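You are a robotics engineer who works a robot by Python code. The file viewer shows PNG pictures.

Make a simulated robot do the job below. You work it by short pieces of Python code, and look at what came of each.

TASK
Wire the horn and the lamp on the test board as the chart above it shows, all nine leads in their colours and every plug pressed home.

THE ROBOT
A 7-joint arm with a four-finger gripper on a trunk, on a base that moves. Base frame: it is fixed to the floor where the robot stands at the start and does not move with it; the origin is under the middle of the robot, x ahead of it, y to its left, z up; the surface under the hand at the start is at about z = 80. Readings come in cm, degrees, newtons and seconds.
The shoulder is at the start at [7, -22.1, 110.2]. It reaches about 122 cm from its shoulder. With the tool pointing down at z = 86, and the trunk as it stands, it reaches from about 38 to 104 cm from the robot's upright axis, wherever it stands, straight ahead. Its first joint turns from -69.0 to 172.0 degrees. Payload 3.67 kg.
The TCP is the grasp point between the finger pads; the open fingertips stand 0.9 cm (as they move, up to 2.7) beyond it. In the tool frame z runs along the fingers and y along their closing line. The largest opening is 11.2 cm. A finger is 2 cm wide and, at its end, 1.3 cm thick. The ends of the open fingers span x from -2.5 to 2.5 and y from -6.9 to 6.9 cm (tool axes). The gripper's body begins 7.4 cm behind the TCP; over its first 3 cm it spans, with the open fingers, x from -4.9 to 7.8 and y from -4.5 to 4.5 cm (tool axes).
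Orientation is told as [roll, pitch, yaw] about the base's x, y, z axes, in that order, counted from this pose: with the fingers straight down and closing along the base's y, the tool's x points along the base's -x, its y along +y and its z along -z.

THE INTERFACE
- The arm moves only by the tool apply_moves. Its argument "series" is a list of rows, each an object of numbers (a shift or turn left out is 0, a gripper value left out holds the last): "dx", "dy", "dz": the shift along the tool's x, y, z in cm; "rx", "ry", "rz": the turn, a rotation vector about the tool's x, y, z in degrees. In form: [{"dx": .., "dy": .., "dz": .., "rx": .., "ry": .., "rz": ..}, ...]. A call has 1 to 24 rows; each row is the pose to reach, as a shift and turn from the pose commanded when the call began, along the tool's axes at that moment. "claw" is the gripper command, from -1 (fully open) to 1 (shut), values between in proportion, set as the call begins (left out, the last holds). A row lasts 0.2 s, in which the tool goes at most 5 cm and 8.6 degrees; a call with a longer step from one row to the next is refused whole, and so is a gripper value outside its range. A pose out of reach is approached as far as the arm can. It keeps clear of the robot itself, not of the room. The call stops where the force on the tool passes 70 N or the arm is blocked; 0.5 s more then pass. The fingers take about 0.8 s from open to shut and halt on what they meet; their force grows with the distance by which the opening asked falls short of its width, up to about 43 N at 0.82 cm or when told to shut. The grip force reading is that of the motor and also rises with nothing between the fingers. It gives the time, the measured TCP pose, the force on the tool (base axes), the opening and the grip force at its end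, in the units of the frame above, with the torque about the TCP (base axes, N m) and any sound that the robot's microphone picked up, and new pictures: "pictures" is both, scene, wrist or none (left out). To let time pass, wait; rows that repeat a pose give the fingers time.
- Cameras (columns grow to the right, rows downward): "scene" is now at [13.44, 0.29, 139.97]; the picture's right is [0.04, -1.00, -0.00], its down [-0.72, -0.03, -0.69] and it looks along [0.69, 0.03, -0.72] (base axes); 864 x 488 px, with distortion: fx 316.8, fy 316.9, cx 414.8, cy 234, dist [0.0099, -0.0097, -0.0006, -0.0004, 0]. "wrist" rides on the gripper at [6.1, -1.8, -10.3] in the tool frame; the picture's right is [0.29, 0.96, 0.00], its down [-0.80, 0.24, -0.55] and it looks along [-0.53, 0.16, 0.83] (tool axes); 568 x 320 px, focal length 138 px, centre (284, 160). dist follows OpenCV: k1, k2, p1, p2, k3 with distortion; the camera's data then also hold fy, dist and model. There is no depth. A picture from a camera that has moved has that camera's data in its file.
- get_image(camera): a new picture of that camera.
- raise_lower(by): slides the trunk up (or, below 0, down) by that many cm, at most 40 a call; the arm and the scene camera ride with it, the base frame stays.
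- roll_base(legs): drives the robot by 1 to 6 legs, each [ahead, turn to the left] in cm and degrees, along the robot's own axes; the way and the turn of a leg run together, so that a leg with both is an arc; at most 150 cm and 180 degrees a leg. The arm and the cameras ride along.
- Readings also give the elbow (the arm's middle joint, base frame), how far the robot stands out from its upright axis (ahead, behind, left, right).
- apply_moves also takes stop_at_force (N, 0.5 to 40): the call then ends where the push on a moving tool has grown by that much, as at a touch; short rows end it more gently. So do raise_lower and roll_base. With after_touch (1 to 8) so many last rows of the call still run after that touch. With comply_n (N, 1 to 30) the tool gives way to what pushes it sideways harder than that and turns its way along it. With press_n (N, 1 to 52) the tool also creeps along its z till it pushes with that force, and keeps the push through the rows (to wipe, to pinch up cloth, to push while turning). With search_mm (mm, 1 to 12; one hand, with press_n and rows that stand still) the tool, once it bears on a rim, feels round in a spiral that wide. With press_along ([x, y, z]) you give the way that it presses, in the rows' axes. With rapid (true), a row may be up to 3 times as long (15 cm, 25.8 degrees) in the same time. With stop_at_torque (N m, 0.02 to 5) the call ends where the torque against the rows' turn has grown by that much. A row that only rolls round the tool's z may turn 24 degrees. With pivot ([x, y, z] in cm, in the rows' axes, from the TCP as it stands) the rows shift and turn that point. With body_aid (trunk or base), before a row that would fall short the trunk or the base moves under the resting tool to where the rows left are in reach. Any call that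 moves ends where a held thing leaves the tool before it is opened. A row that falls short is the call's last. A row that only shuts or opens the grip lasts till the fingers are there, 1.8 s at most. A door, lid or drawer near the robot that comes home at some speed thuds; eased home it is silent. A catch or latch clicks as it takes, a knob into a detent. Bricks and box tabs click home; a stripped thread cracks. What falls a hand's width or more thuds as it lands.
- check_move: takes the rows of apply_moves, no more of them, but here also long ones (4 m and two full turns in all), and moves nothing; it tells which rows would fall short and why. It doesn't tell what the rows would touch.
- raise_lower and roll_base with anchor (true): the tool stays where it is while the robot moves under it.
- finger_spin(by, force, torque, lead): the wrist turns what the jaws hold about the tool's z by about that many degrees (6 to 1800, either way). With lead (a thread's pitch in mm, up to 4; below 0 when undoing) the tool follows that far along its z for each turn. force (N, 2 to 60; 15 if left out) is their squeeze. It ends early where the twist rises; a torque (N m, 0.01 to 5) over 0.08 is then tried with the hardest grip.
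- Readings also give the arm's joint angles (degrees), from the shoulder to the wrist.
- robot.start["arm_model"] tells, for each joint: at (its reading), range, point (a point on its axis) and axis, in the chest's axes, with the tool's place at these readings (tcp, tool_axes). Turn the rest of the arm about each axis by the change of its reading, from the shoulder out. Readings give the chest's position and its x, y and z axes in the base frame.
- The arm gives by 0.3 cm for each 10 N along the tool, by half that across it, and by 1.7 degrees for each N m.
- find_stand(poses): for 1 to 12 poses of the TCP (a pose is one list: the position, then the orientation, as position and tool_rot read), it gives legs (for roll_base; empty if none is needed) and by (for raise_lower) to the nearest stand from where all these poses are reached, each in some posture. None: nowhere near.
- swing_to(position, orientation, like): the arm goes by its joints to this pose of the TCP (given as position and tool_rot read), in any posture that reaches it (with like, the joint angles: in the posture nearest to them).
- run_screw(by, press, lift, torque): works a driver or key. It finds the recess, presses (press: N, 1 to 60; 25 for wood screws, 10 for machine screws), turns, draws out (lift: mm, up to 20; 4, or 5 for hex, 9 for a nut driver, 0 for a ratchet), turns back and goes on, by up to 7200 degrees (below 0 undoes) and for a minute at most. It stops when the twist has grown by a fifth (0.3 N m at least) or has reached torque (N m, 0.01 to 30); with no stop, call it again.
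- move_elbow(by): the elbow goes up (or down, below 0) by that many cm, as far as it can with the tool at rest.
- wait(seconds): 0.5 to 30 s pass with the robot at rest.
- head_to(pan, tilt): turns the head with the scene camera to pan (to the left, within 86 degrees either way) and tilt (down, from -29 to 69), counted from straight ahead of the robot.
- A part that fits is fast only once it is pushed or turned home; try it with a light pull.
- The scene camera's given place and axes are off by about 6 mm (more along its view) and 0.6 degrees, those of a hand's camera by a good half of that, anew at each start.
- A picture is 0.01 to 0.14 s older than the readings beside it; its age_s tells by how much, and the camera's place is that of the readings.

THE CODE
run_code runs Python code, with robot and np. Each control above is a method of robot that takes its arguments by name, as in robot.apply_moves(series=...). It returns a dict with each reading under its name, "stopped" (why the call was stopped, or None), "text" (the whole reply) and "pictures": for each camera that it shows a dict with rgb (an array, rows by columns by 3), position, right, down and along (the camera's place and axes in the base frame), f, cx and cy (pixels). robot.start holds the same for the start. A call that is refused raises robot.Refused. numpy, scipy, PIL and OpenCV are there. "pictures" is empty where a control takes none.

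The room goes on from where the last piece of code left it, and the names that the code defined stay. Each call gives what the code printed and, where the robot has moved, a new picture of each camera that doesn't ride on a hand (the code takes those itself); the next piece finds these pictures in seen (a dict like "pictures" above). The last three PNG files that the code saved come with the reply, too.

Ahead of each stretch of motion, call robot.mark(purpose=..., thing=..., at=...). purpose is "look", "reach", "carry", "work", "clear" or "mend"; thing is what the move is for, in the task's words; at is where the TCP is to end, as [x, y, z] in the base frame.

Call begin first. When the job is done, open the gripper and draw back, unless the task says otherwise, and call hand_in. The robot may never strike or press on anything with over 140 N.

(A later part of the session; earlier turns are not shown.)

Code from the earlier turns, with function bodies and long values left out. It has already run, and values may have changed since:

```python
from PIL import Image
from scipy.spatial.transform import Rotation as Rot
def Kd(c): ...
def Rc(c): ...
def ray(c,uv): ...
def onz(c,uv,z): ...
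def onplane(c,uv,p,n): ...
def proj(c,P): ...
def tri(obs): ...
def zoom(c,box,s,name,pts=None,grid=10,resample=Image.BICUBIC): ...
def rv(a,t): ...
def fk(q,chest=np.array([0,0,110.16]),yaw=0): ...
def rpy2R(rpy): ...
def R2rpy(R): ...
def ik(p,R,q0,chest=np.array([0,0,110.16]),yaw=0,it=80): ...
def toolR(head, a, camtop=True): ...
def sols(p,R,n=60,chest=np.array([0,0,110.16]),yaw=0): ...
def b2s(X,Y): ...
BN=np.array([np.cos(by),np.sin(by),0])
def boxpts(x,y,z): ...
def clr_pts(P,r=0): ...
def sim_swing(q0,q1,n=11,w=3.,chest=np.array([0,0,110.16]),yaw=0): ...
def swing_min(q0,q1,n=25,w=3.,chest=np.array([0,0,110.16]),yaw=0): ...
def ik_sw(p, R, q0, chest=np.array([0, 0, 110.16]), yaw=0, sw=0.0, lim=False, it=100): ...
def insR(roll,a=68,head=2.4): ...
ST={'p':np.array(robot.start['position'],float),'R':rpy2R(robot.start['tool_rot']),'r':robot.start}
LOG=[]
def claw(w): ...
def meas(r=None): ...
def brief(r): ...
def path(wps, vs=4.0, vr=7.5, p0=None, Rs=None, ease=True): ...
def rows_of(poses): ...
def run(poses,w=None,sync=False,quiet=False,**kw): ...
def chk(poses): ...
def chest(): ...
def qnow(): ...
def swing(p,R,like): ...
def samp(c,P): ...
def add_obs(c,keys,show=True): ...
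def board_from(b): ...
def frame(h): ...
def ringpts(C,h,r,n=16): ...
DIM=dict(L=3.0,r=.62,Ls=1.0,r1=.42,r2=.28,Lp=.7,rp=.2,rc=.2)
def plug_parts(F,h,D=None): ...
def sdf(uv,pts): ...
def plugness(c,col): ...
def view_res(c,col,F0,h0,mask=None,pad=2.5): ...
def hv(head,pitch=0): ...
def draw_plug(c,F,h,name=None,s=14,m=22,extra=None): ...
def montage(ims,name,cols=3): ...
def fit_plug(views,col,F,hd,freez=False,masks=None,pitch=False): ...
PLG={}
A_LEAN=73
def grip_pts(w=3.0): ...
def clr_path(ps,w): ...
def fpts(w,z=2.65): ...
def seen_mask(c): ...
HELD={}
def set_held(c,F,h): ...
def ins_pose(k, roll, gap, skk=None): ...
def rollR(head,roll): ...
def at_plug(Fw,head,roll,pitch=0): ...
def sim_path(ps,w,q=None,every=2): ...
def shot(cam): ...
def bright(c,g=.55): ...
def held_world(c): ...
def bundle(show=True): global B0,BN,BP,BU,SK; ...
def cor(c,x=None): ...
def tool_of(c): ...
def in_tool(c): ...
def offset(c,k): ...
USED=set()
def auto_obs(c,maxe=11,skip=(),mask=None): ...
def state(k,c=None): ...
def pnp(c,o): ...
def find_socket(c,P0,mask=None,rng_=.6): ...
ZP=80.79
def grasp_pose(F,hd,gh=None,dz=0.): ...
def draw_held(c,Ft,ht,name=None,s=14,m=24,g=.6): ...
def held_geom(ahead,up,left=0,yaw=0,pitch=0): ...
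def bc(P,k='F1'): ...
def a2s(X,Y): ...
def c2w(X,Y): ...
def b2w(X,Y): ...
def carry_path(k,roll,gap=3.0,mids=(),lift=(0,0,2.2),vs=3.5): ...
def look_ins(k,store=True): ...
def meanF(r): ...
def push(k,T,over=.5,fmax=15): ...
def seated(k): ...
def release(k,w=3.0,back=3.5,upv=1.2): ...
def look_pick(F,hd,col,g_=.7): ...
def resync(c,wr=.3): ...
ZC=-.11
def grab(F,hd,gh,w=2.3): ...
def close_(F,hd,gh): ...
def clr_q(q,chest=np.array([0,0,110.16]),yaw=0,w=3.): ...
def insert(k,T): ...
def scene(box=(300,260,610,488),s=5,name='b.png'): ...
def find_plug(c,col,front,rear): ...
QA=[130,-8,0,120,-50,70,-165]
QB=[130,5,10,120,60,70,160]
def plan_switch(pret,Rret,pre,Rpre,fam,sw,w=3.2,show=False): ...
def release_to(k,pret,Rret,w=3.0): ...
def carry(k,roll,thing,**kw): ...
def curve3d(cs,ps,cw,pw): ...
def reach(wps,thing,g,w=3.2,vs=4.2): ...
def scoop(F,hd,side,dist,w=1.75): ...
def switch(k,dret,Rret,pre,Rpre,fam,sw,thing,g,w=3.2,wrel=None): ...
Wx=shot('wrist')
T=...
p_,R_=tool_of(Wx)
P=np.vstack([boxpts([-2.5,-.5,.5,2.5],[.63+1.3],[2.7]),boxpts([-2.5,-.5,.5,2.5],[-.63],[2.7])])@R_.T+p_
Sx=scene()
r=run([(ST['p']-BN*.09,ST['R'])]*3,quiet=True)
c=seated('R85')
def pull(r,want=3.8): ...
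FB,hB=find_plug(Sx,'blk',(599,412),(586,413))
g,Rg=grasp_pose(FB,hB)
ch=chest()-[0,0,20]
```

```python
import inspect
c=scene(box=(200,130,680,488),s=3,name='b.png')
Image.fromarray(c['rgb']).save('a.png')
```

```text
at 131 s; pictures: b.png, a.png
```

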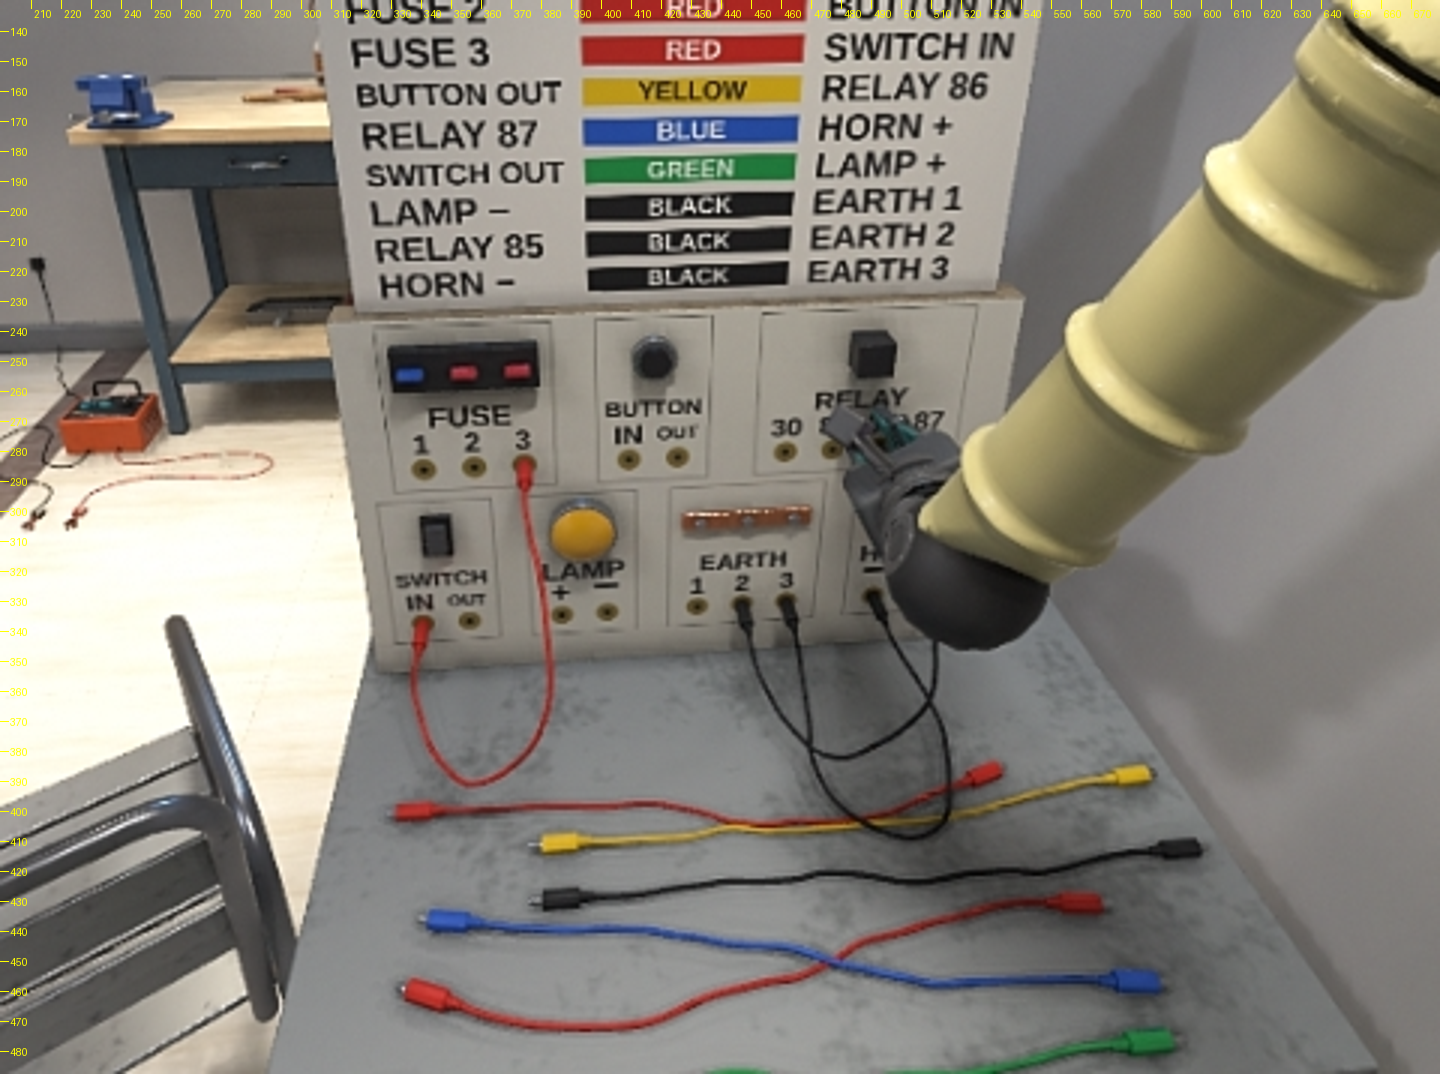

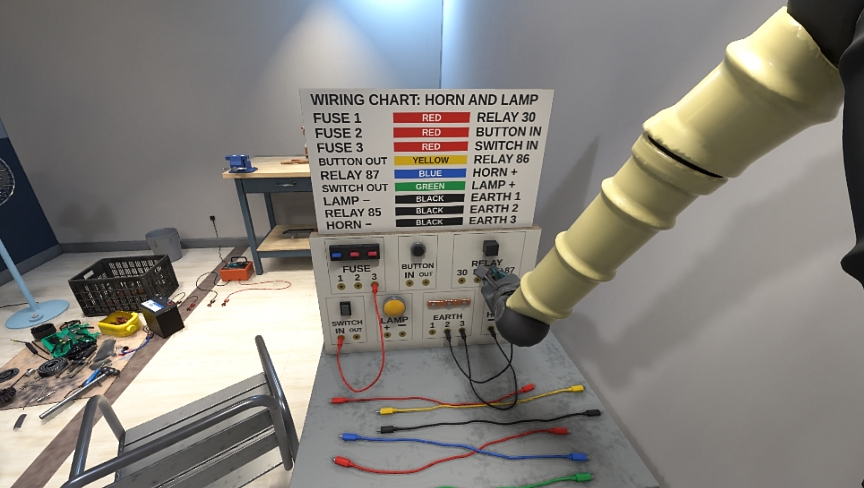

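```python
print(FB,hB,g)
g,Rg=grasp_pose(FB,hB,hB,dz=ZC)
p0=ST['p'].copy(); R0=ST['R']
pret=p0-BN*4.5+R0[:,0]*1.3
top=g+[0,0,20+6.0]
print(top)
wps=[(p0-BN*2.4+R0[:,0]*1.0,R0),(np.array([70,-27,107.]),insR(-20,A_LEAN,-25)),(top,Rg)]
ps=[(p0,R0)]+path(wps,vs=3.8)
q=sim_path(ps,3.0)
chk(ps)
```

```text
[ 60.31 -42.65  80.79] -88.54890059192617 [ 60.22 -38.94  83.4 ]
[ 60.22 -38.94 109.29]
0 [ 78.7 -22.6 103.4] [148.  12.   9. 128.  12.  57. 132.] True grip [19.1  0.5 25.8] arm [22.5 16.4 12.8] elb [ 37. -33. 151.]
2 [ 74.5 -22.7 105.1] [151.  10.  11. 133.  22.  61. 133.] True grip [20.8  3.1 26.1] arm [22.5 20.3 14.8] elb [ 35. -31. 153.]
4 [ 71.3 -25.6 106.5] [154.   8.  12. 135.  38.  64. 134.] True grip [22.4  4.6 23.3] arm [22.5 22.3 17.2] elb [ 33. -28. 155.]
6 [ 68.7 -28.3 107.4] [155.   6.  13. 135.  52.  69. 137.] True grip [23.4  7.7 20.7] arm [22.5 22.8 18.9] elb [ 32. -27. 156.]
8 [ 66.1 -30.8 108.1] [155.   5.  14. 134.  65.  74. 141.] True grip [24.3 11.1 18.3] arm [22.5 22.5 20. ] elb [ 32. -26. 156.]
10 [ 63.8 -33.4 108.7] [155.   5.  13. 132.  77.  79. 144.] True grip [25.  14.1 15.6] arm [22.5 21.  20.1] elb [ 32. -25. 156.]
12 [ 61.9 -36.  109.1] [154.   5.  12. 129.  87.  83. 147.] True grip [25.6 15.6 13.2] arm [22.5 18.5 19.3] elb [ 33. -26. 155.]
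14 [ 60.4 -38.5 109.3] [154.   7.  10. 125.  95.  86. 150.] True grip [25.9 14.9 11.1] arm [22.5 15.6 18. ] elb [ 33. -27. 155.]
15 [ 60.2 -38.9 109.3] [153.   7.  10. 125.  97.  86. 151.] True grip [25.9 14.7 10.7] arm [22.5 15.  17.7] elb [ 33. -28. 155.]
16 rows: every row is in reach
at 131 s; pictures: scene
```

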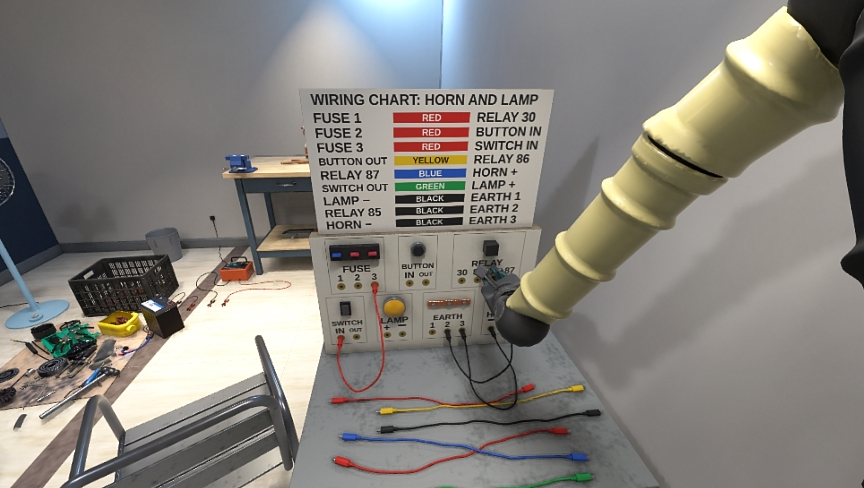

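```python
top=g+[0,0,20+5.0]
wps=[(p0-BN*2.4+R0[:,0]*1.0,R0),(np.array([70,-27,106.5]),insR(-20,A_LEAN,-25)),(top,Rg)]
ps=[(p0,R0)]+path(wps,vs=3.8)
robot.mark(purpose='clear',thing='plug in RELAY 85',at=ps[4][0].tolist())
r=run(ps[:5],w=3.0,quiet=True) if False else None
r=run(ps,w=3.0)
def trunk(by):
    r=robot.raise_lower(by=by); dz=np.array(r['position'])-meas()[0]; ST['r']=r; LOG.append(r); ST['p']=ST['p']+np.array([0,0,dz[2]]); brief(r); print('ST',ST['p'].round(2),'meas',meas()[0]); return r
if not r['stopped']:
    robot.mark(purpose='reach',thing='black lead, right plug',at=g.tolist())
    c=scene(box=(300,230,620,488),s=4)
```

```text
t 136.2 pos [59.89, -39.05, 108.31] rot [-0.5, 72.7, 91.0] F [-0.7, 0.0, -0.3] T [-0.01, -0.04, 0.02] w 2.95 gf 0.0 
  q [152.6, 7.8, 10.5, 125.0, 96.3, 87.2, 152.2] elbow [33.9, -28.67, 154.15] chest [0.02, -0.07, 110.21] stopped: None
  > joints allow a turn about the tool's z of: [20.0, -320.0]
  err [-0.33 -0.11  0.02] [  31.43  -93.23 -129.01]
at 136 s; pictures: scene, b.png
```

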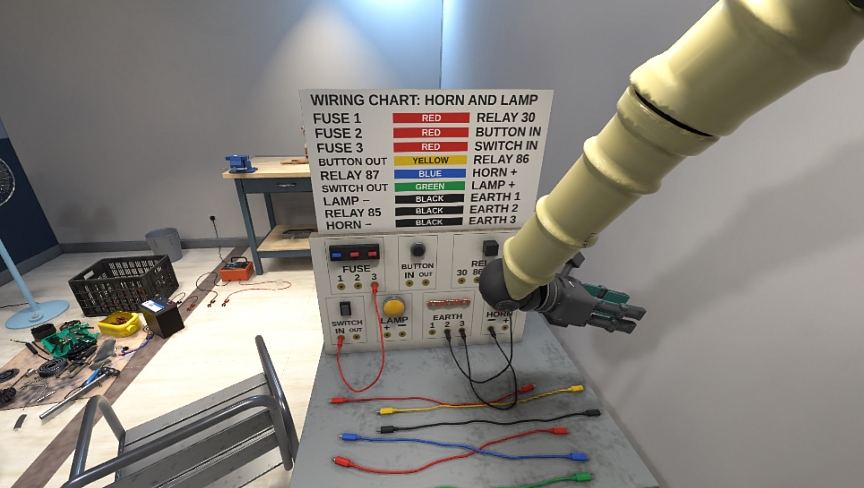

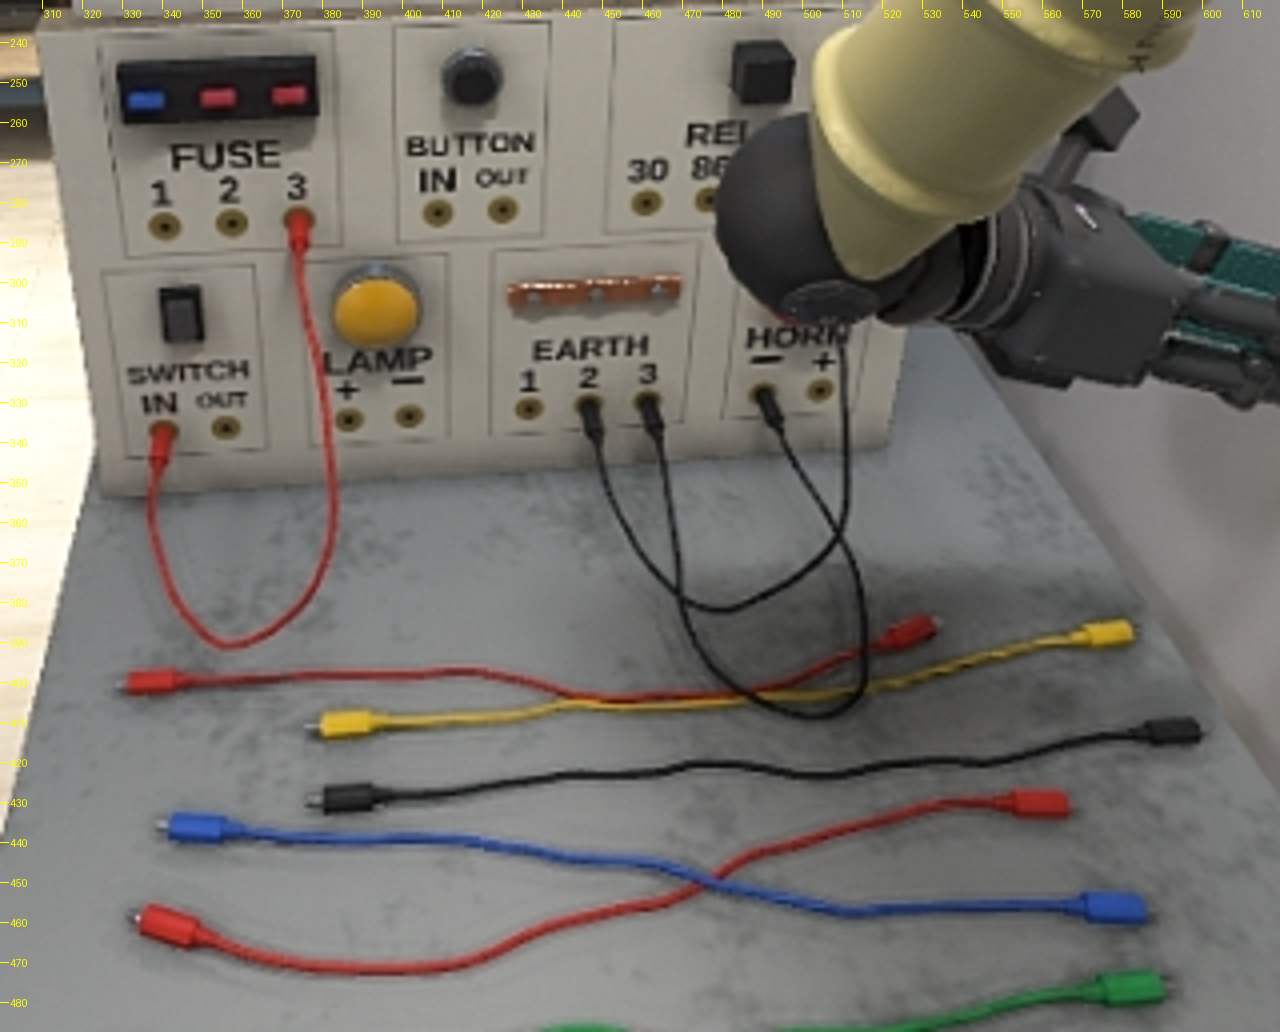

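```python
import types,dis
def gl(f):
    s=set()
    def rec(co):
        for i in dis.get_instructions(co):
            if i.opname in('LOAD_GLOBAL','LOAD_NAME'): s.add(i.argval)
        for k in co.co_consts:
            if isinstance(k,types.CodeType): rec(k)
    rec(f.__code__); return s
G={}
for n,f in list(globals().items()):
    if isinstance(f,types.FunctionType) and f.__globals__ is globals():
        for v in gl(f):
            if v in globals() and not callable(globals()[v]) and not isinstance(globals()[v],types.ModuleType): G.setdefault(v,[]).append(n)
print(G)
```

```text
{'AX': ['fk'], 'q_at': ['fk'], 'TCP0': ['fk'], 'TA0': ['fk'], 'PT': ['fk'], 'R0': ['rpy2R', 'R2rpy'], 'RNG': ['ik', 'sols'], 'rng': ['sols'], 'BN': ['clr_pts', 'find_socket', 'bundle', 'ins_pose', 'offset', 'bc', 'carry_path', 'push', 'pull', 'release', 'insert', 'release_to', 'curve3d'], 'COMP': ['clr_pts'], 'BP': ['clr_pts', 'curve3d'], 'ZT': ['clr_pts', 'grasp_pose'], 'ST': ['meas', 'path', 'rows_of', 'run', 'chest', 'qnow', 'swing', 'shot', 'carry_path', 'push', 'pull', 'resync', 'release', 'look_pick', 'grab', 'close_', 'release_to', 'switch', 'trunk'], 'LOG': ['run', 'swing', 'trunk'], 'robot': ['run', 'chk', 'swing', 'shot', 'push', 'release', 'release_to', 'carry', 'reach', 'switch', 'trunk'], 'SHOTS': ['shot'], 'CAL': ['cor', 'bundle', 'pnp'], 'BU': ['find_socket', 'offset', 'bc'], 'OBS': ['add_obs', 'bundle', 'look_ins'], 'SK': ['add_obs', 'bundle', 'ins_pose', 'offset', 'auto_obs', 'pnp', 'bc', 'look_ins', 'seated', 'insert'], 'GRP': ['board_from'], 'B0': ['bundle', 'ins_pose'], 'PSIG': ['bundle', 'pnp'], 'DIM': ['plug_parts', 'offset', 'push'], 'CORNER': ['grasp_pose', 'held_geom', 'seated', 'close_'], 'BACK': ['grasp_pose'], 'A_LEAN': ['grasp_pose', 'ins_pose', 'rollR', 'at_plug',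 'held_geom', 'seated'], 'MP': ['tool_of', 'in_tool'], 'MR': ['tool_of', 'in_tool'], 'HELD': ['set_held', 'ins_pose', 'at_plug', 'held_world', 'close_'], 'names': ['auto_obs', 'look_ins'], 'USED': ['auto_obs', 'insert'], 'GM': ['auto_obs'], 'ZP': ['look_pick', 'close_', 'find_plug'], 'GMO': ['look_pick'], 'ZC': ['grab', 'scoop'], 'QA': ['plan_switch'], 'QB': ['plan_switch']}
at 136 s; pictures: none, as the robot has not moved
```

```python
R0=np.diag([-1.,1.,-1.])
pm,Rm=meas(); print(pm-ST['p'],Rot.from_matrix(Rm@ST['R'].T).as_rotvec(degrees=True).round(2))
q=qnow(); print(clr_q(q,chest()-[0,0,20],0,3.0))
robot.mark(purpose='reach',thing='black lead, right plug',at=g.tolist())
r=trunk(-20)
Wp,F,h=look_pick(FB,hB,'blk')
```

```text
[-0.33 -0.11  0.02] [ 0.3  -0.14  0.03]
(array([ 5.08, 15.18, 10.73]), array([ 2.52, 16.55, 16.92]))
t 139.2 pos [60.02, -39.06, 88.3] rot [-0.4, 72.9, 91.3] F [-0.5, 0.9, -0.3] T [-0.04, -0.04, -0.02] w 2.95 gf 0.0 
  q [152.4, 7.5, 10.2, 125.0, 96.3, 86.8, 152.3] elbow [33.98, -28.33, 134.19] chest [0.08, 0.04, 90.24] stopped: None
ST [ 60.22 -38.94  88.28] meas [ 60.02 -39.06  88.3 ]

plug [ 60.43 -42.62  80.79] -87.2 moved [0.12 0.03 0.  ]
tool-cmd [-0.27 -0.08 -0.03] read-cmd [-0.2  -0.12  0.02]
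at 139 s; pictures: scene, a.png
```

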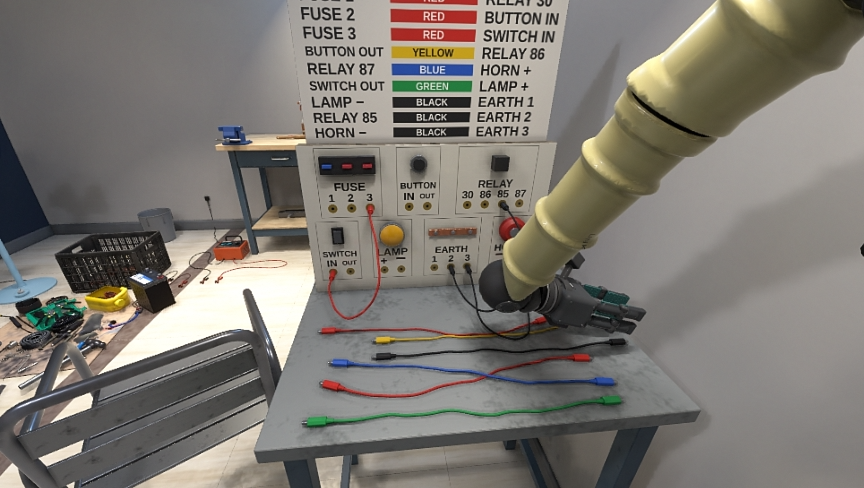

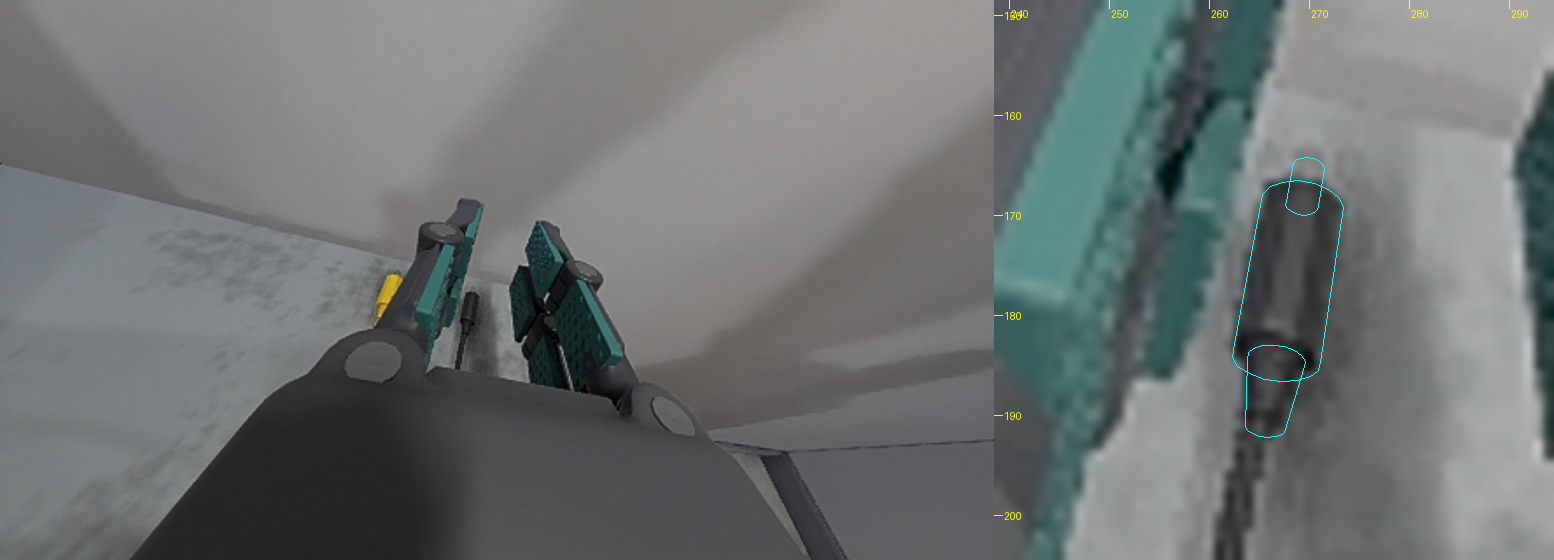

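```python
resync(Wp); F=np.array([60.40,-42.68,ZP]); h=-87.7
Wg=grab(F,h,h)
```

```text
t 142.0 pos [60.2, -38.88, 83.31] rot [-0.4, 72.9, 91.6] F [-0.9, -0.8, 0.2] T [0.01, 0.03, -0.04] w 2.23 gf 0.0 
  q [147.2, 6.7, 9.9, 125.1, 94.8, 85.3, 157.5] elbow [38.04, -27.88, 131.76] chest [0.08, 0.04, 90.24] stopped: None
  > joints allow a turn about the tool's z of: [10.0, -330.0]
  err [-0.05  0.09  0.02] [ 0.1  -0.11 -0.32]
t 142.5 pos [60.21, -38.88, 83.4] rot [-0.4, 72.9, 92.2] F [-0.2, -0.1, -0.1] T [-0.01, -0.01, -0.01] w 1.26 gf 42.1 
  q [147.4, 6.7, 9.8, 125.4, 94.4, 85.1, 157.4] elbow [37.82, -27.74, 132.02] chest [0.07, 0.04, 90.23] stopped: None
  > mean force: [-0.17, 0.22, -0.29]
  > joints allow a turn about the tool's z of: [10.0, -330.0]
  err [-0.04  0.09  0.11] [ 0.1  -0.11  0.28]

corner [ 60.38 -40.8   80.14] tool-cmd [0.14 0.1  0.05] ahead 1.88 up 0.65
at 143 s; pictures: scene, a.png
```

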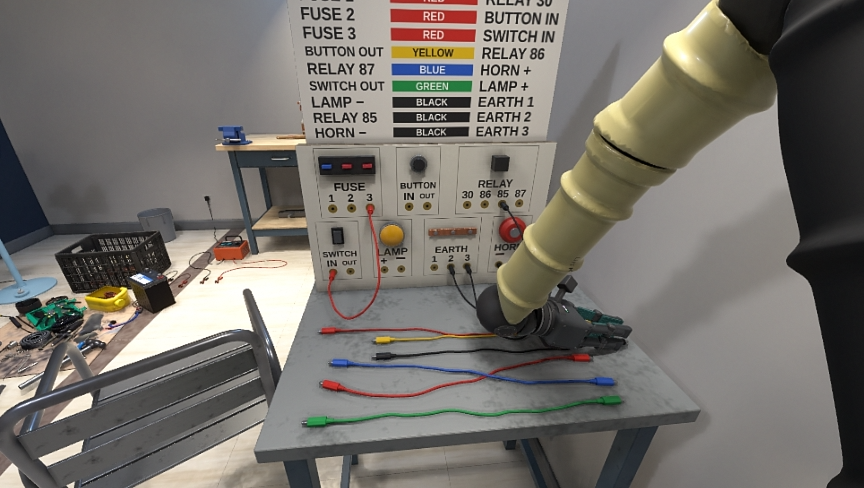

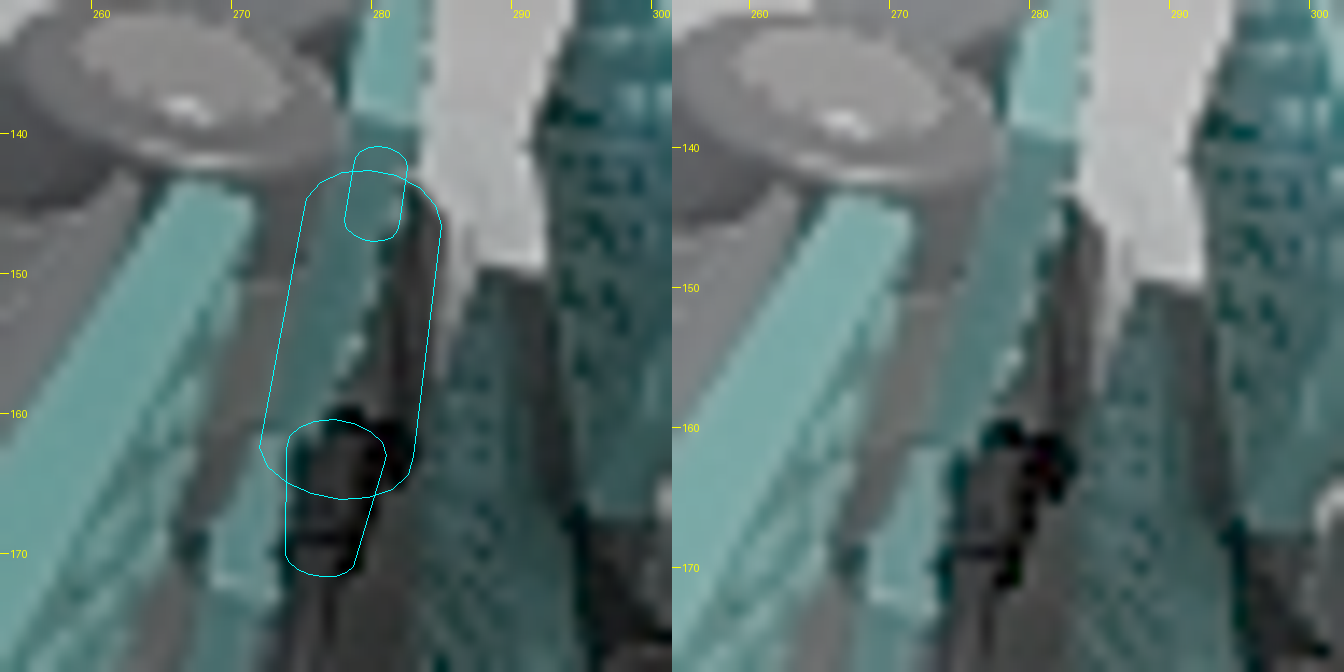

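```python
HELD['F'],HELD['h']=held_geom(1.88,.70,.0)
mids=[((60.5,-35,91),-62,-3),((60.5,-23,96),-32,-7),((63.5,-11.5,94),-8,-11),((71,-8.8,88),2,-12)]
ps,Rin=carry_path('E1',-12,mids=mids); q=sim_path(ps,1.3,every=3)
```

```text
0 [ 60.3 -39.   85.2] [149.   7.  10. 125.  95.  86. 155.] True grip [ 1.8 15.3 10.7] arm [ 2.5 16.8 17.7] elb [ 37. -28. 133.]
3 [ 59.1 -33.   92.5] [162.   7.  16. 135.  85.  80. 146.] True grip [ 9.1 18.2 16.3] arm [ 2.5 26.1 18.2] elb [ 27. -27. 138.]
6 [ 57.8 -25.2  97.4] [170.  12.  25. 141.  75.  76. 136.] True grip [13.9 18.1 24.2] arm [ 2.5 32.6 14.6] elb [ 19. -31. 140.]
8 [ 57.5 -19.4  98.4] [170.  16.  33. 144.  68.  75. 130.] False grip [14.9 19.7 30.6] arm [ 2.5 35.6 10.6] elb [ 19. -35. 139.]
9 [ 58.  -15.9  98. ] [169.  16.  35. 144.  64.  73. 129.] False grip [14.7 20.  34.2] arm [ 2.5 36.1 11.3] elb [ 20. -34. 139.]
10 [ 58.8 -12.6  97.3] [167.  15.  37. 144.  60.  70. 129.] False grip [13.9 19.3 37.6] arm [ 2.5 36.2 11.9] elb [ 21. -34. 139.]
11 [ 59.9 -10.4  96.3] [165.  16.  37. 144.  53.  68. 128.] False grip [12.9 17.6 39.2] arm [ 2.5 35.6 11.2] elb [ 23. -34. 138.]
12 [62.4 -9.2 94.1] [161.  16.  35. 143.  46.  67. 129.] True grip [10.4 14.9 39.8] arm [ 2.5 33.3 11.4] elb [ 27. -34. 137.]
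15 [71.1 -8.4 88.5] [150.  16.  31. 135.  31.  64. 130.] True grip [ 4.8  7.5 39.8] arm [ 2.5 24.9 10.9] elb [ 35. -35. 132.]
17 [75.  -8.4 88. ] [147.  16.  30. 130.  29.  61. 129.] True grip [ 4.3  3.5 39.8] arm [ 2.5 21.2 11.2] elb [ 37. -34. 131.]
at 143 s; pictures: none, as the robot has not moved
```

```python
mids=[((61,-35,87.5),-60,-3),((62,-23,89.5),-32,-7),((65,-11.8,89),-10,-11),((71.5,-8.8,86.8),2,-12)]
ps,Rin=carry_path('E1',-12,mids=mids); q=sim_path(ps,1.3,every=2)
```

```text
0 [ 60.3 -39.   85.2] [149.   7.  10. 125.  95.  86. 155.] True grip [ 1.8 15.3 10.7] arm [ 2.5 16.8 17.7] elb [ 37. -28. 133.]
2 [ 59.8 -36.3  88.4] [156.   7.  12. 132.  86.  82. 152.] True grip [ 5.  17.1 13. ] arm [ 2.5 22.3 18. ] elb [ 32. -27. 136.]
4 [ 59.2 -31.3  90.1] [160.   6.  17. 138.  78.  78. 149.] True grip [ 6.6 17.9 18. ] arm [ 2.5 27.9 18.8] elb [ 28. -27. 138.]
6 [ 59.  -25.8  91.5] [164.   6.  22. 142.  71.  74. 146.] True grip [ 8.  16.6 23.6] arm [ 2.5 31.2 19.2] elb [ 25. -26. 139.]
8 [ 59.  -19.6  92. ] [165.   6.  26. 144.  63.  71. 144.] False grip [ 8.9 17.3 30.4] arm [ 2.5 33.3 19.6] elb [ 23. -26. 140.]
9 [ 59.4 -16.2  91.9] [165.   5.  29. 144.  59.  69. 143.] False grip [ 8.8 18.2 34.1] arm [ 2.5 33.5 20.3] elb [ 24. -25. 140.]
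10 [ 60.3 -12.8  91.7] [164.   5.  31. 144.  55.  68. 142.] False grip [ 8.3 17.7 37.4] arm [ 2.5 33.7 20.9] elb [ 24. -25. 139.]
12 [64.5 -9.  90.3] [160.   7.  29. 141.  40.  63. 140.] True grip [ 6.6 13.2 40. ] arm [ 2.5 30.8 19.1] elb [ 28. -26. 138.]
14 [71.1 -8.4 88.3] [153.   9.  26. 135.  29.  60. 139.] True grip [ 4.6  7.5 39.8] arm [ 2.5 24.9 17.3] elb [ 33. -28. 135.]
16 [75.  -8.4 88. ] [151.   8.  25. 130.  28.  57. 138.] True grip [ 4.3  3.5 39.8] arm [ 2.5 21.2 17.3] elb [ 35. -28. 134.]
at 143 s; pictures: none, as the robot has not moved
```

```python
mids=[((61.5,-35,86.5),-66,-3),((63,-23,88.5),-46,-7),((66.5,-12.3,88.3),-24,-10),((72,-9,86.6),-4,-12)]
ps,Rin=carry_path('E1',-12,mids=mids); q=sim_path(ps,1.3,every=2)
```

```text
0 [ 60.3 -39.   85.2] [149.   7.  10. 125.  95.  86. 155.] True grip [ 1.8 15.3 10.7] arm [ 2.5 16.8 17.7] elb [ 37. -28. 133.]
2 [ 60.1 -34.8  88.1] [155.   6.  14. 131.  88.  82. 151.] True grip [ 4.7 16.6 14.6] arm [ 2.5 22.6 19. ] elb [ 32. -27. 136.]
4 [ 60.1 -28.1  89.9] [158.   4.  20. 135.  83.  80. 148.] True grip [ 6.4 16.4 21.1] arm [ 2.5 25.5 21.2] elb [ 29. -24. 137.]
6 [ 60.5 -21.2  90.9] [160.   2.  27. 137.  80.  78. 144.] True grip [ 7.4 15.7 28.2] arm [ 2.5 27.2 23.4] elb [ 28. -22. 138.]
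8 [ 61.6 -14.4  90.9] [160.   0.  32. 137.  74.  74. 142.] True grip [ 7.3 16.6 35.4] arm [ 2.5 28.9 23.4] elb [ 28. -20. 138.]
10 [63.9 -9.7 90.6] [159.   1.  33. 137.  61.  69. 140.] True grip [ 6.9 14.1 40.3] arm [ 2.5 29.2 23.4] elb [ 28. -21. 138.]
12 [67.8 -8.2 89.2] [156.   5.  29. 137.  41.  64. 139.] True grip [ 5.5 10.5 41. ] arm [ 2.5 27.1 20.7] elb [ 31. -25. 136.]
14 [73.8 -8.4 88. ] [151.   9.  25. 132.  28.  58. 138.] True grip [ 4.3  4.7 39.7] arm [ 2.5 22.3 17. ] elb [ 35. -29. 134.]
15 [75.  -8.4 88. ] [151.   9.  25. 130.  28.  57. 137.] True grip [ 4.3  3.5 39.8] arm [ 2.5 21.2 17.1] elb [ 35. -28. 134.]
at 143 s; pictures: none, as the robot has not moved
```

```python
Wc,T=carry('E1',-12,'black lead, right plug to EARTH 1',mids=mids)
c=scene(box=(290,190,640,440),s=4)
```

```text
16 rows; clear [ 2.5  3.5 11.7] elbow y -29 -20 j7 137 153 end [151.   9.  25. 130.  28.  57. 137.]
17 rows: every row is in reach
t 146.2 pos [75.09, -8.36, 88.01] rot [36.3, 69.1, -143.3] F [0.0, 0.2, -0.2] T [-0.03, -0.01, 0.01] w 1.26 gf 42.8 
  q [149.4, 11.6, 27.3, 129.7, 29.6, 58.6, 132.9] elbow [35.88, -31.03, 132.63] chest [0.08, -0.02, 90.07] stopped: None
  > joints allow a turn about the tool's z of: [140.0, -70.0]
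  err [0.04 0.02 0.02] [-0.2  0.1 -0.2]
R30 [-0.01 -0.02] 7.4 0.8  | R86 [ 0.02 -0.01] 6.0 0.9  | SOUT [-0.25  0.09] 9.1 0.9  | L+ [-0.15  0.08] 9.3 0.9  | L- [-0.11  0.08] 9.2 0.9  | H+ [0.08 0.08] 7.9 1.0  | 
pnp [-0.02  0.04 -0.11] [-0.06 -0.16 -0.06] rms px 0.04
E1 tip: gap 2.23  left 0.04  up -0.00  axis: left -0.1 up -0.4 deg
at 146 s; pictures: scene, a.png, b.png
```

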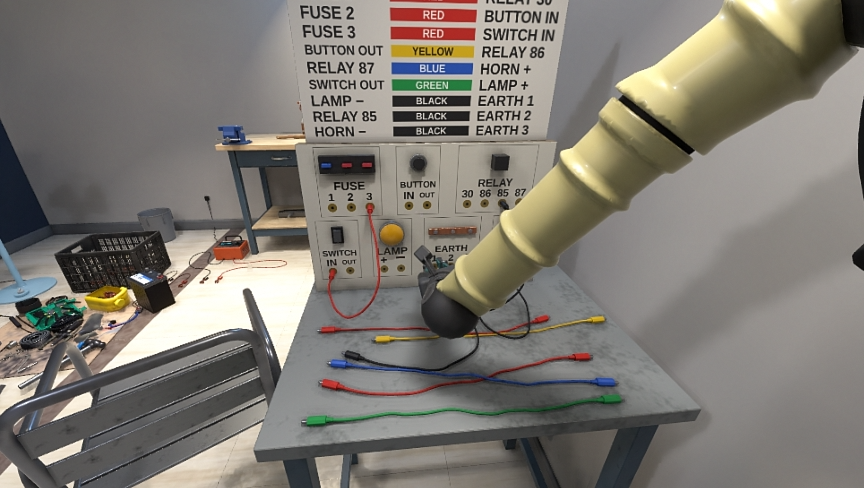

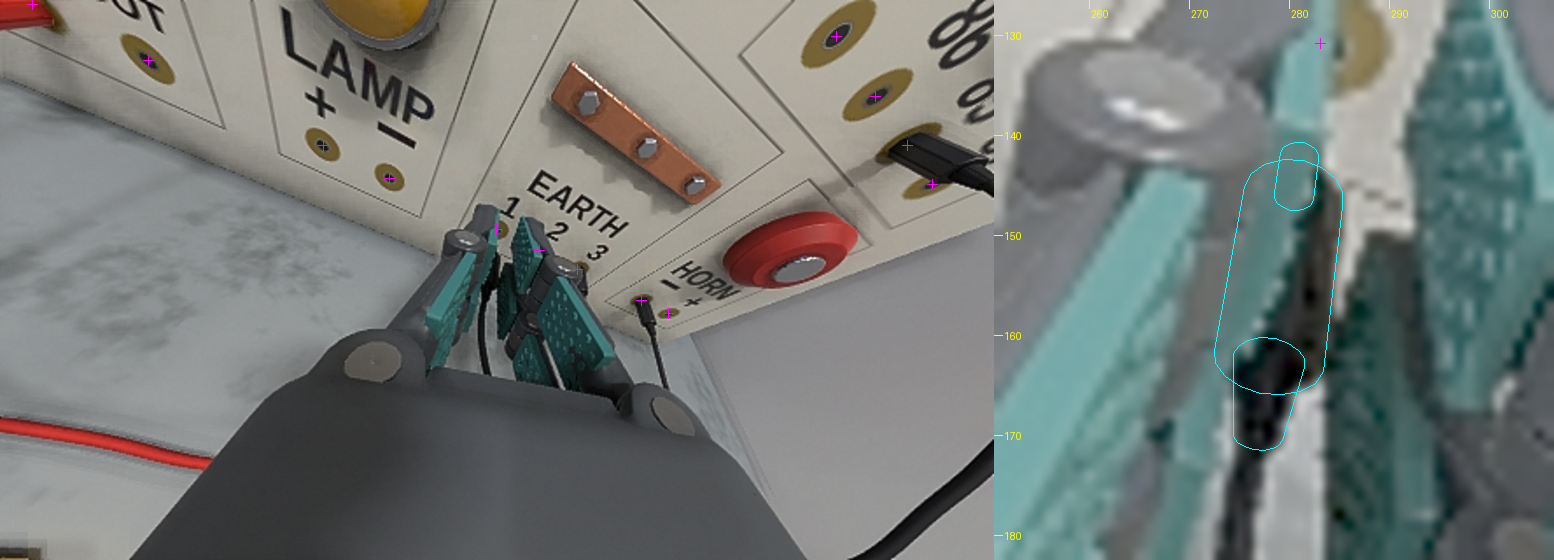

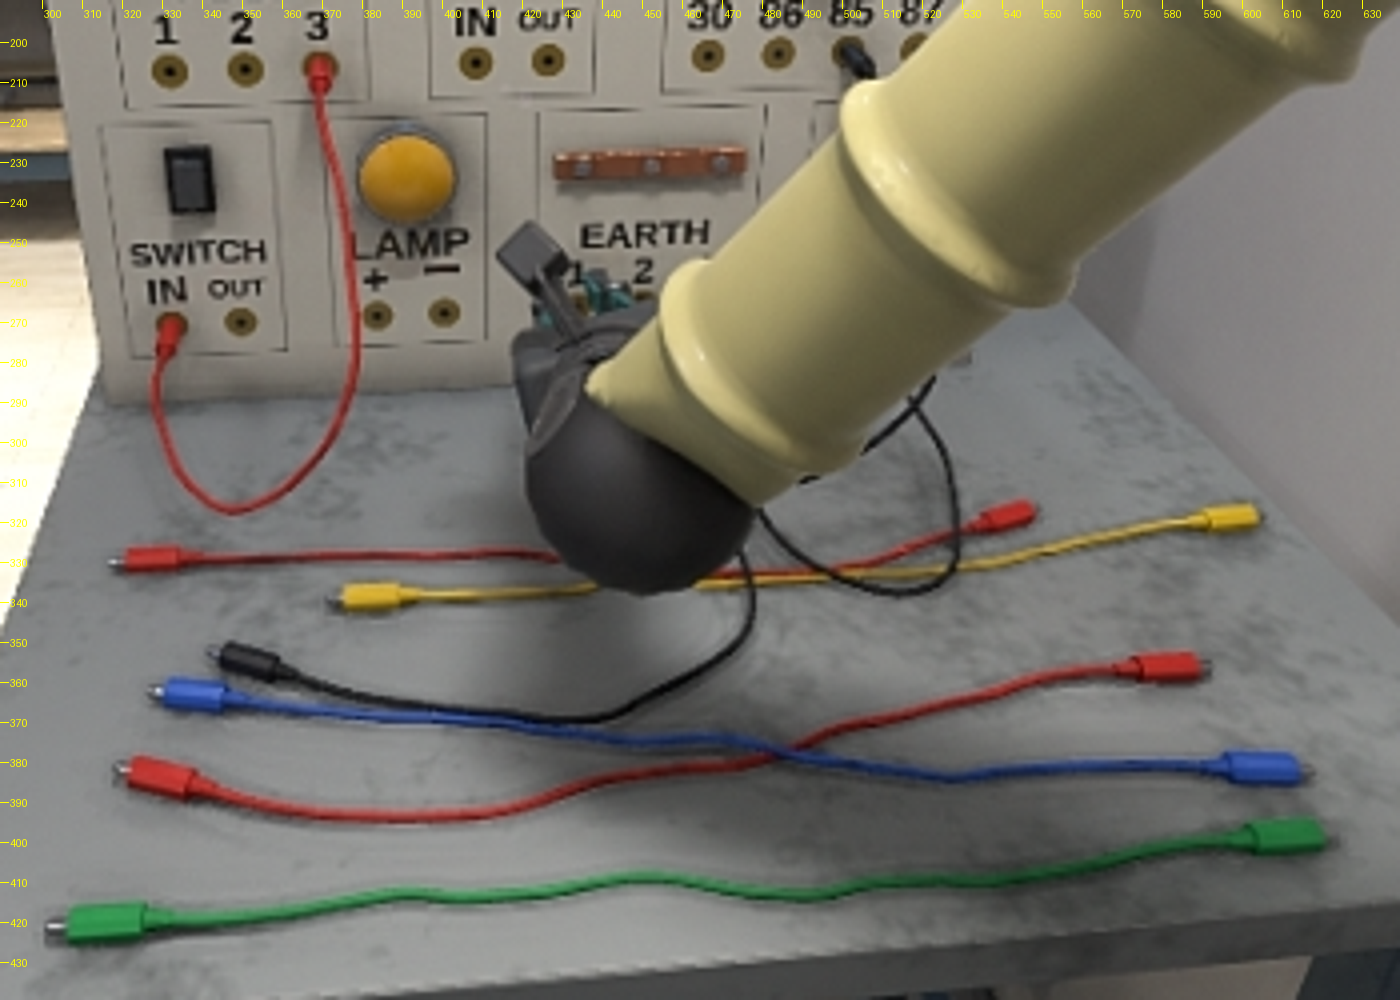

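```python
ok=insert('E1',T)
c=scene(box=(290,300,460,410),s=8)
```

```text
t 149.2 pos [77.95, -8.14, 88.1] rot [35.3, 68.4, -144.4] F [-12.6, -1.8, -0.2] T [-0.02, 0.35, -0.11] w 1.26 gf 42.5 
  q [148.1, 11.2, 26.9, 125.8, 30.4, 55.8, 131.4] elbow [36.8, -30.6, 131.94] chest [-0.07, -0.05, 90.06] stopped: None
  > joints allow a turn about the tool's z of: [140.0, -70.0]
  > heard: snap
  err [-0.53  0.14  0.11] [-0.32  0.87 -0.37]
pull N 4.9 [] None
R30 [ 0.02 -0.1 ] 6.8 0.8  | R86 [ 0.05 -0.09] 6.1 0.8  | SOUT [-0.25 -0.02] 7.9 0.9  | L+ [-0.16 -0.01] 8.7 0.9  | L- [-0.12 -0.  ] 8.2 0.9  | H+ [0.17 0.05] 9.3 0.9  | 
pnp [ 0.01 -0.03 -0.17] [-0.13 -0.17  0.03] rms px 0.06
E1 tip: gap -0.55  left 0.07  up 0.03  axis: left -0.0 up -0.1 deg
socket from finger corner: ahead,left,up [ 2.03 -0.06  0.66]
SEATED
at 151 s; pictures: scene, a.png, b.png
```

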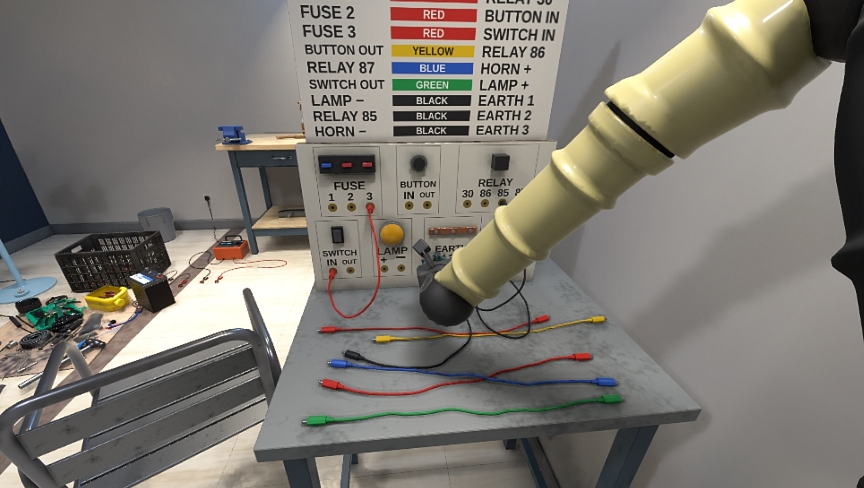

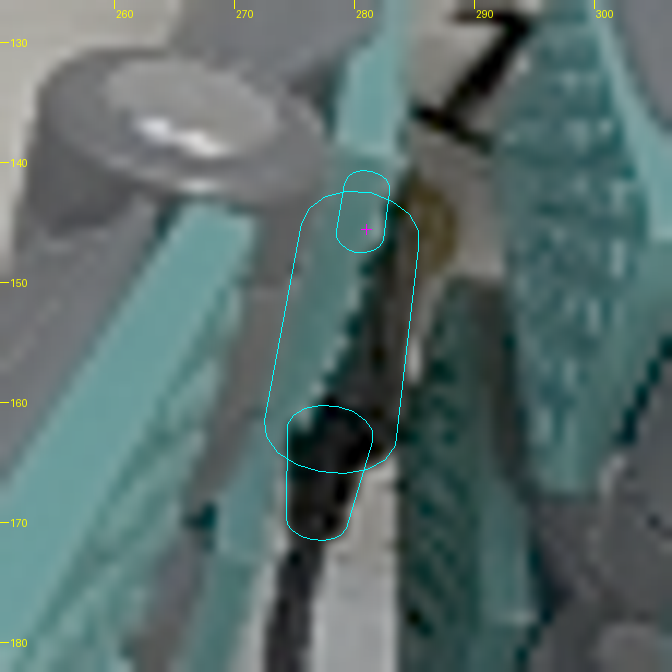

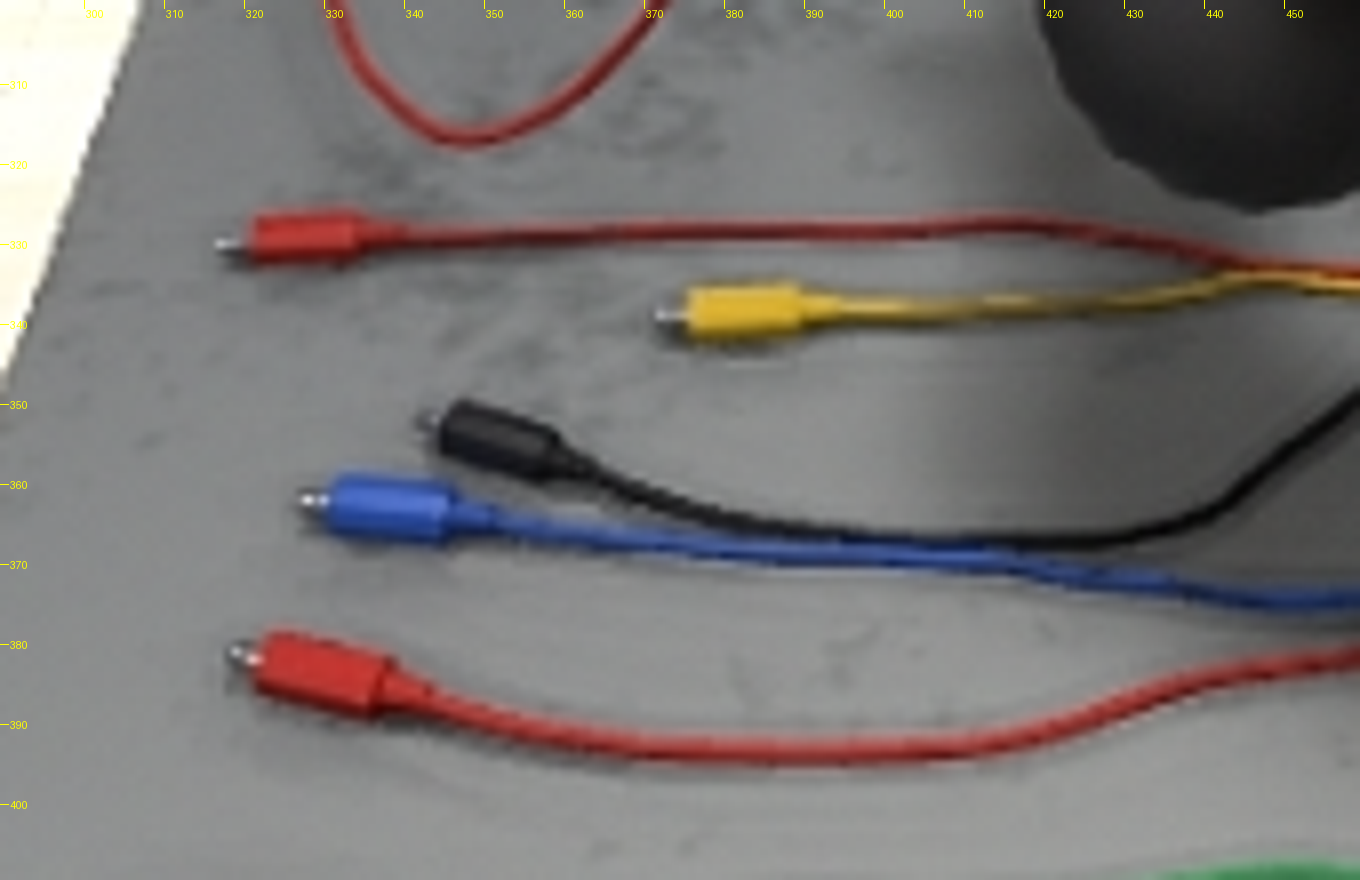

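```python
FL,hL=find_plug(c,'blk',(345,353),(359,357))
Fb,hb=fit_plug([c],'blue',onz(cor(c),(330,363),ZP),83.); print(Fb,hb)
for nm,px in [('blue',(351,364.5)),('blue',(360,366)),('blue',(370,367)),('blue',(380,368)),('blue',(400,369)),('blk',(364,358.5)),('blk',(370,361.5)),('blk',(380,364.5)),('blk',(400,367)),('blk',(425,367)),('yel front',(375.5,338.5))]:
    P=onz(cor(c),px,80.45); d=P-FL; print(nm,P.round(2),'along %.2f side %.2f'%(d@hv(hL),d@hv(hL+90)))
for t in (0,2.4,3.6):
    P=Fb-hv(hb)*t; d=P-FL; print('blue plug axis',P.round(2),'along %.2f side %.2f'%(d@hv(hL),d@hv(hL+90)))
print(DIM)
```

```text
blk [59.53  9.55 80.79] 64.8
[57.6  11.76 80.79] 78.50011534976645
blue [57.2   8.37 80.45] along -2.06 side 1.60
blue [56.79  6.77 80.45] along -3.69 side 1.29
blue [56.48  5.02 80.45] along -5.40 side 0.83
blue [56.17  3.29 80.45] along -7.10 side 0.37
blue [55.79 -0.14 80.45] along -10.37 side -0.74
blk [58.46  6.24 80.45] along -3.45 side -0.44
blk [57.71  5.12 80.45] along -4.79 side -0.24
blk [56.94  3.33 80.45] along -6.73 side -0.31
blk [56.22 -0.15 80.45] along -10.18 side -1.14
blk [56.01 -4.46 80.45] along -14.18 side -2.78
yel front [63.41  4.51 80.45] along -2.91 side -5.66
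blue plug axis [57.6  11.76 80.79] along 1.18 side 2.68
blue plug axis [57.12  9.41 80.79] along -1.15 side 2.11
blue plug axis [56.88  8.23 80.79] along -2.32 side 1.83
{'L': 2.55, 'r': 0.6, 'Ls': 1.0, 'r1': 0.39, 'r2': 0.26, 'Lp': 0.7, 'rp': 0.24, 'rc': 0.2}
at 151 s; pictures: c.png
```

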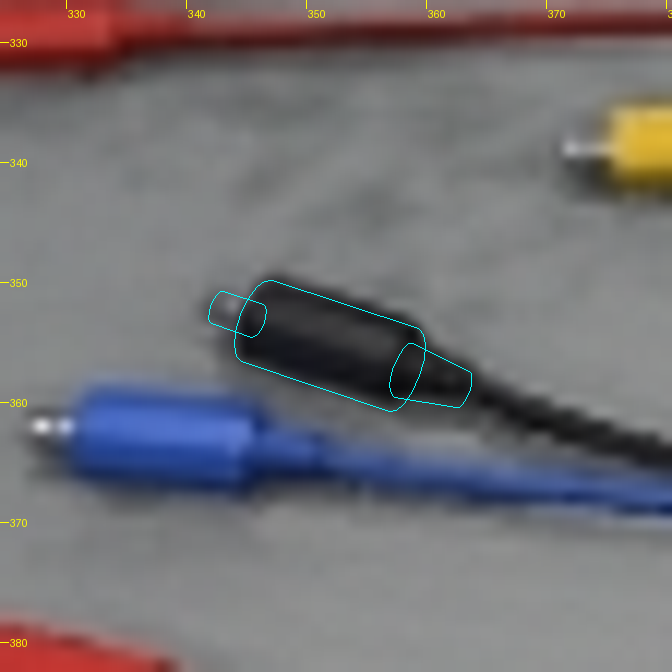

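```python
gL,RgL=grasp_pose(FL,hL,hL,dz=ZC); print(gL)
print(ik_sw(gL,RgL,np.array([140,-8,0,125,-65,70,-165.]),chest(),sw=0))
for sw in (-10,0,10):
  for Rret,dret in [(insR(-8,A_LEAN,-5),[-9.5,0,7])]:
    pret=ST['p']+np.array(dret); pre=gL+[0,-4,11]
    q2=plan_switch(pret,Rret,pre,RgL,'A',sw,3.2)
```

```text
[57.95  6.2  83.29]
(array([ 154.08,   -5.4 ,   11.02,  137.94,  -57.64,   64.  , -166.24]), True)
from [160.  11.  32. 135.  45.  60. 133.] to [ 169.  -10.    2.  137.  -69.   68. -146.] True elbow [ 21. -13. 139.] clear [ 2.4  6.8 15. ]
  gripper sweeps [ 48.  -14.5  90.2] [ 73.5   7.2 108.1]
from [160.  11.  32. 135.  45.  60. 133.] to [ 168.   -1.    7.  137.  -70.   59. -150.] True elbow [ 21. -20. 140.] clear [ 2.4  7.  15. ]
  gripper sweeps [ 48.  -14.4  90.6] [ 73.3   7.2 108.2]
from [160.  11.  32. 135.  45.  60. 133.] to [ 167.    7.   11.  137.  -71.   50. -154.] True elbow [ 23. -28. 139.] clear [ 2.4  7.2 15. ]
  gripper sweeps [ 48.  -14.3  90.7] [ 73.1   7.2 108.2]
at 151 s; pictures: none, as the robot has not moved
```

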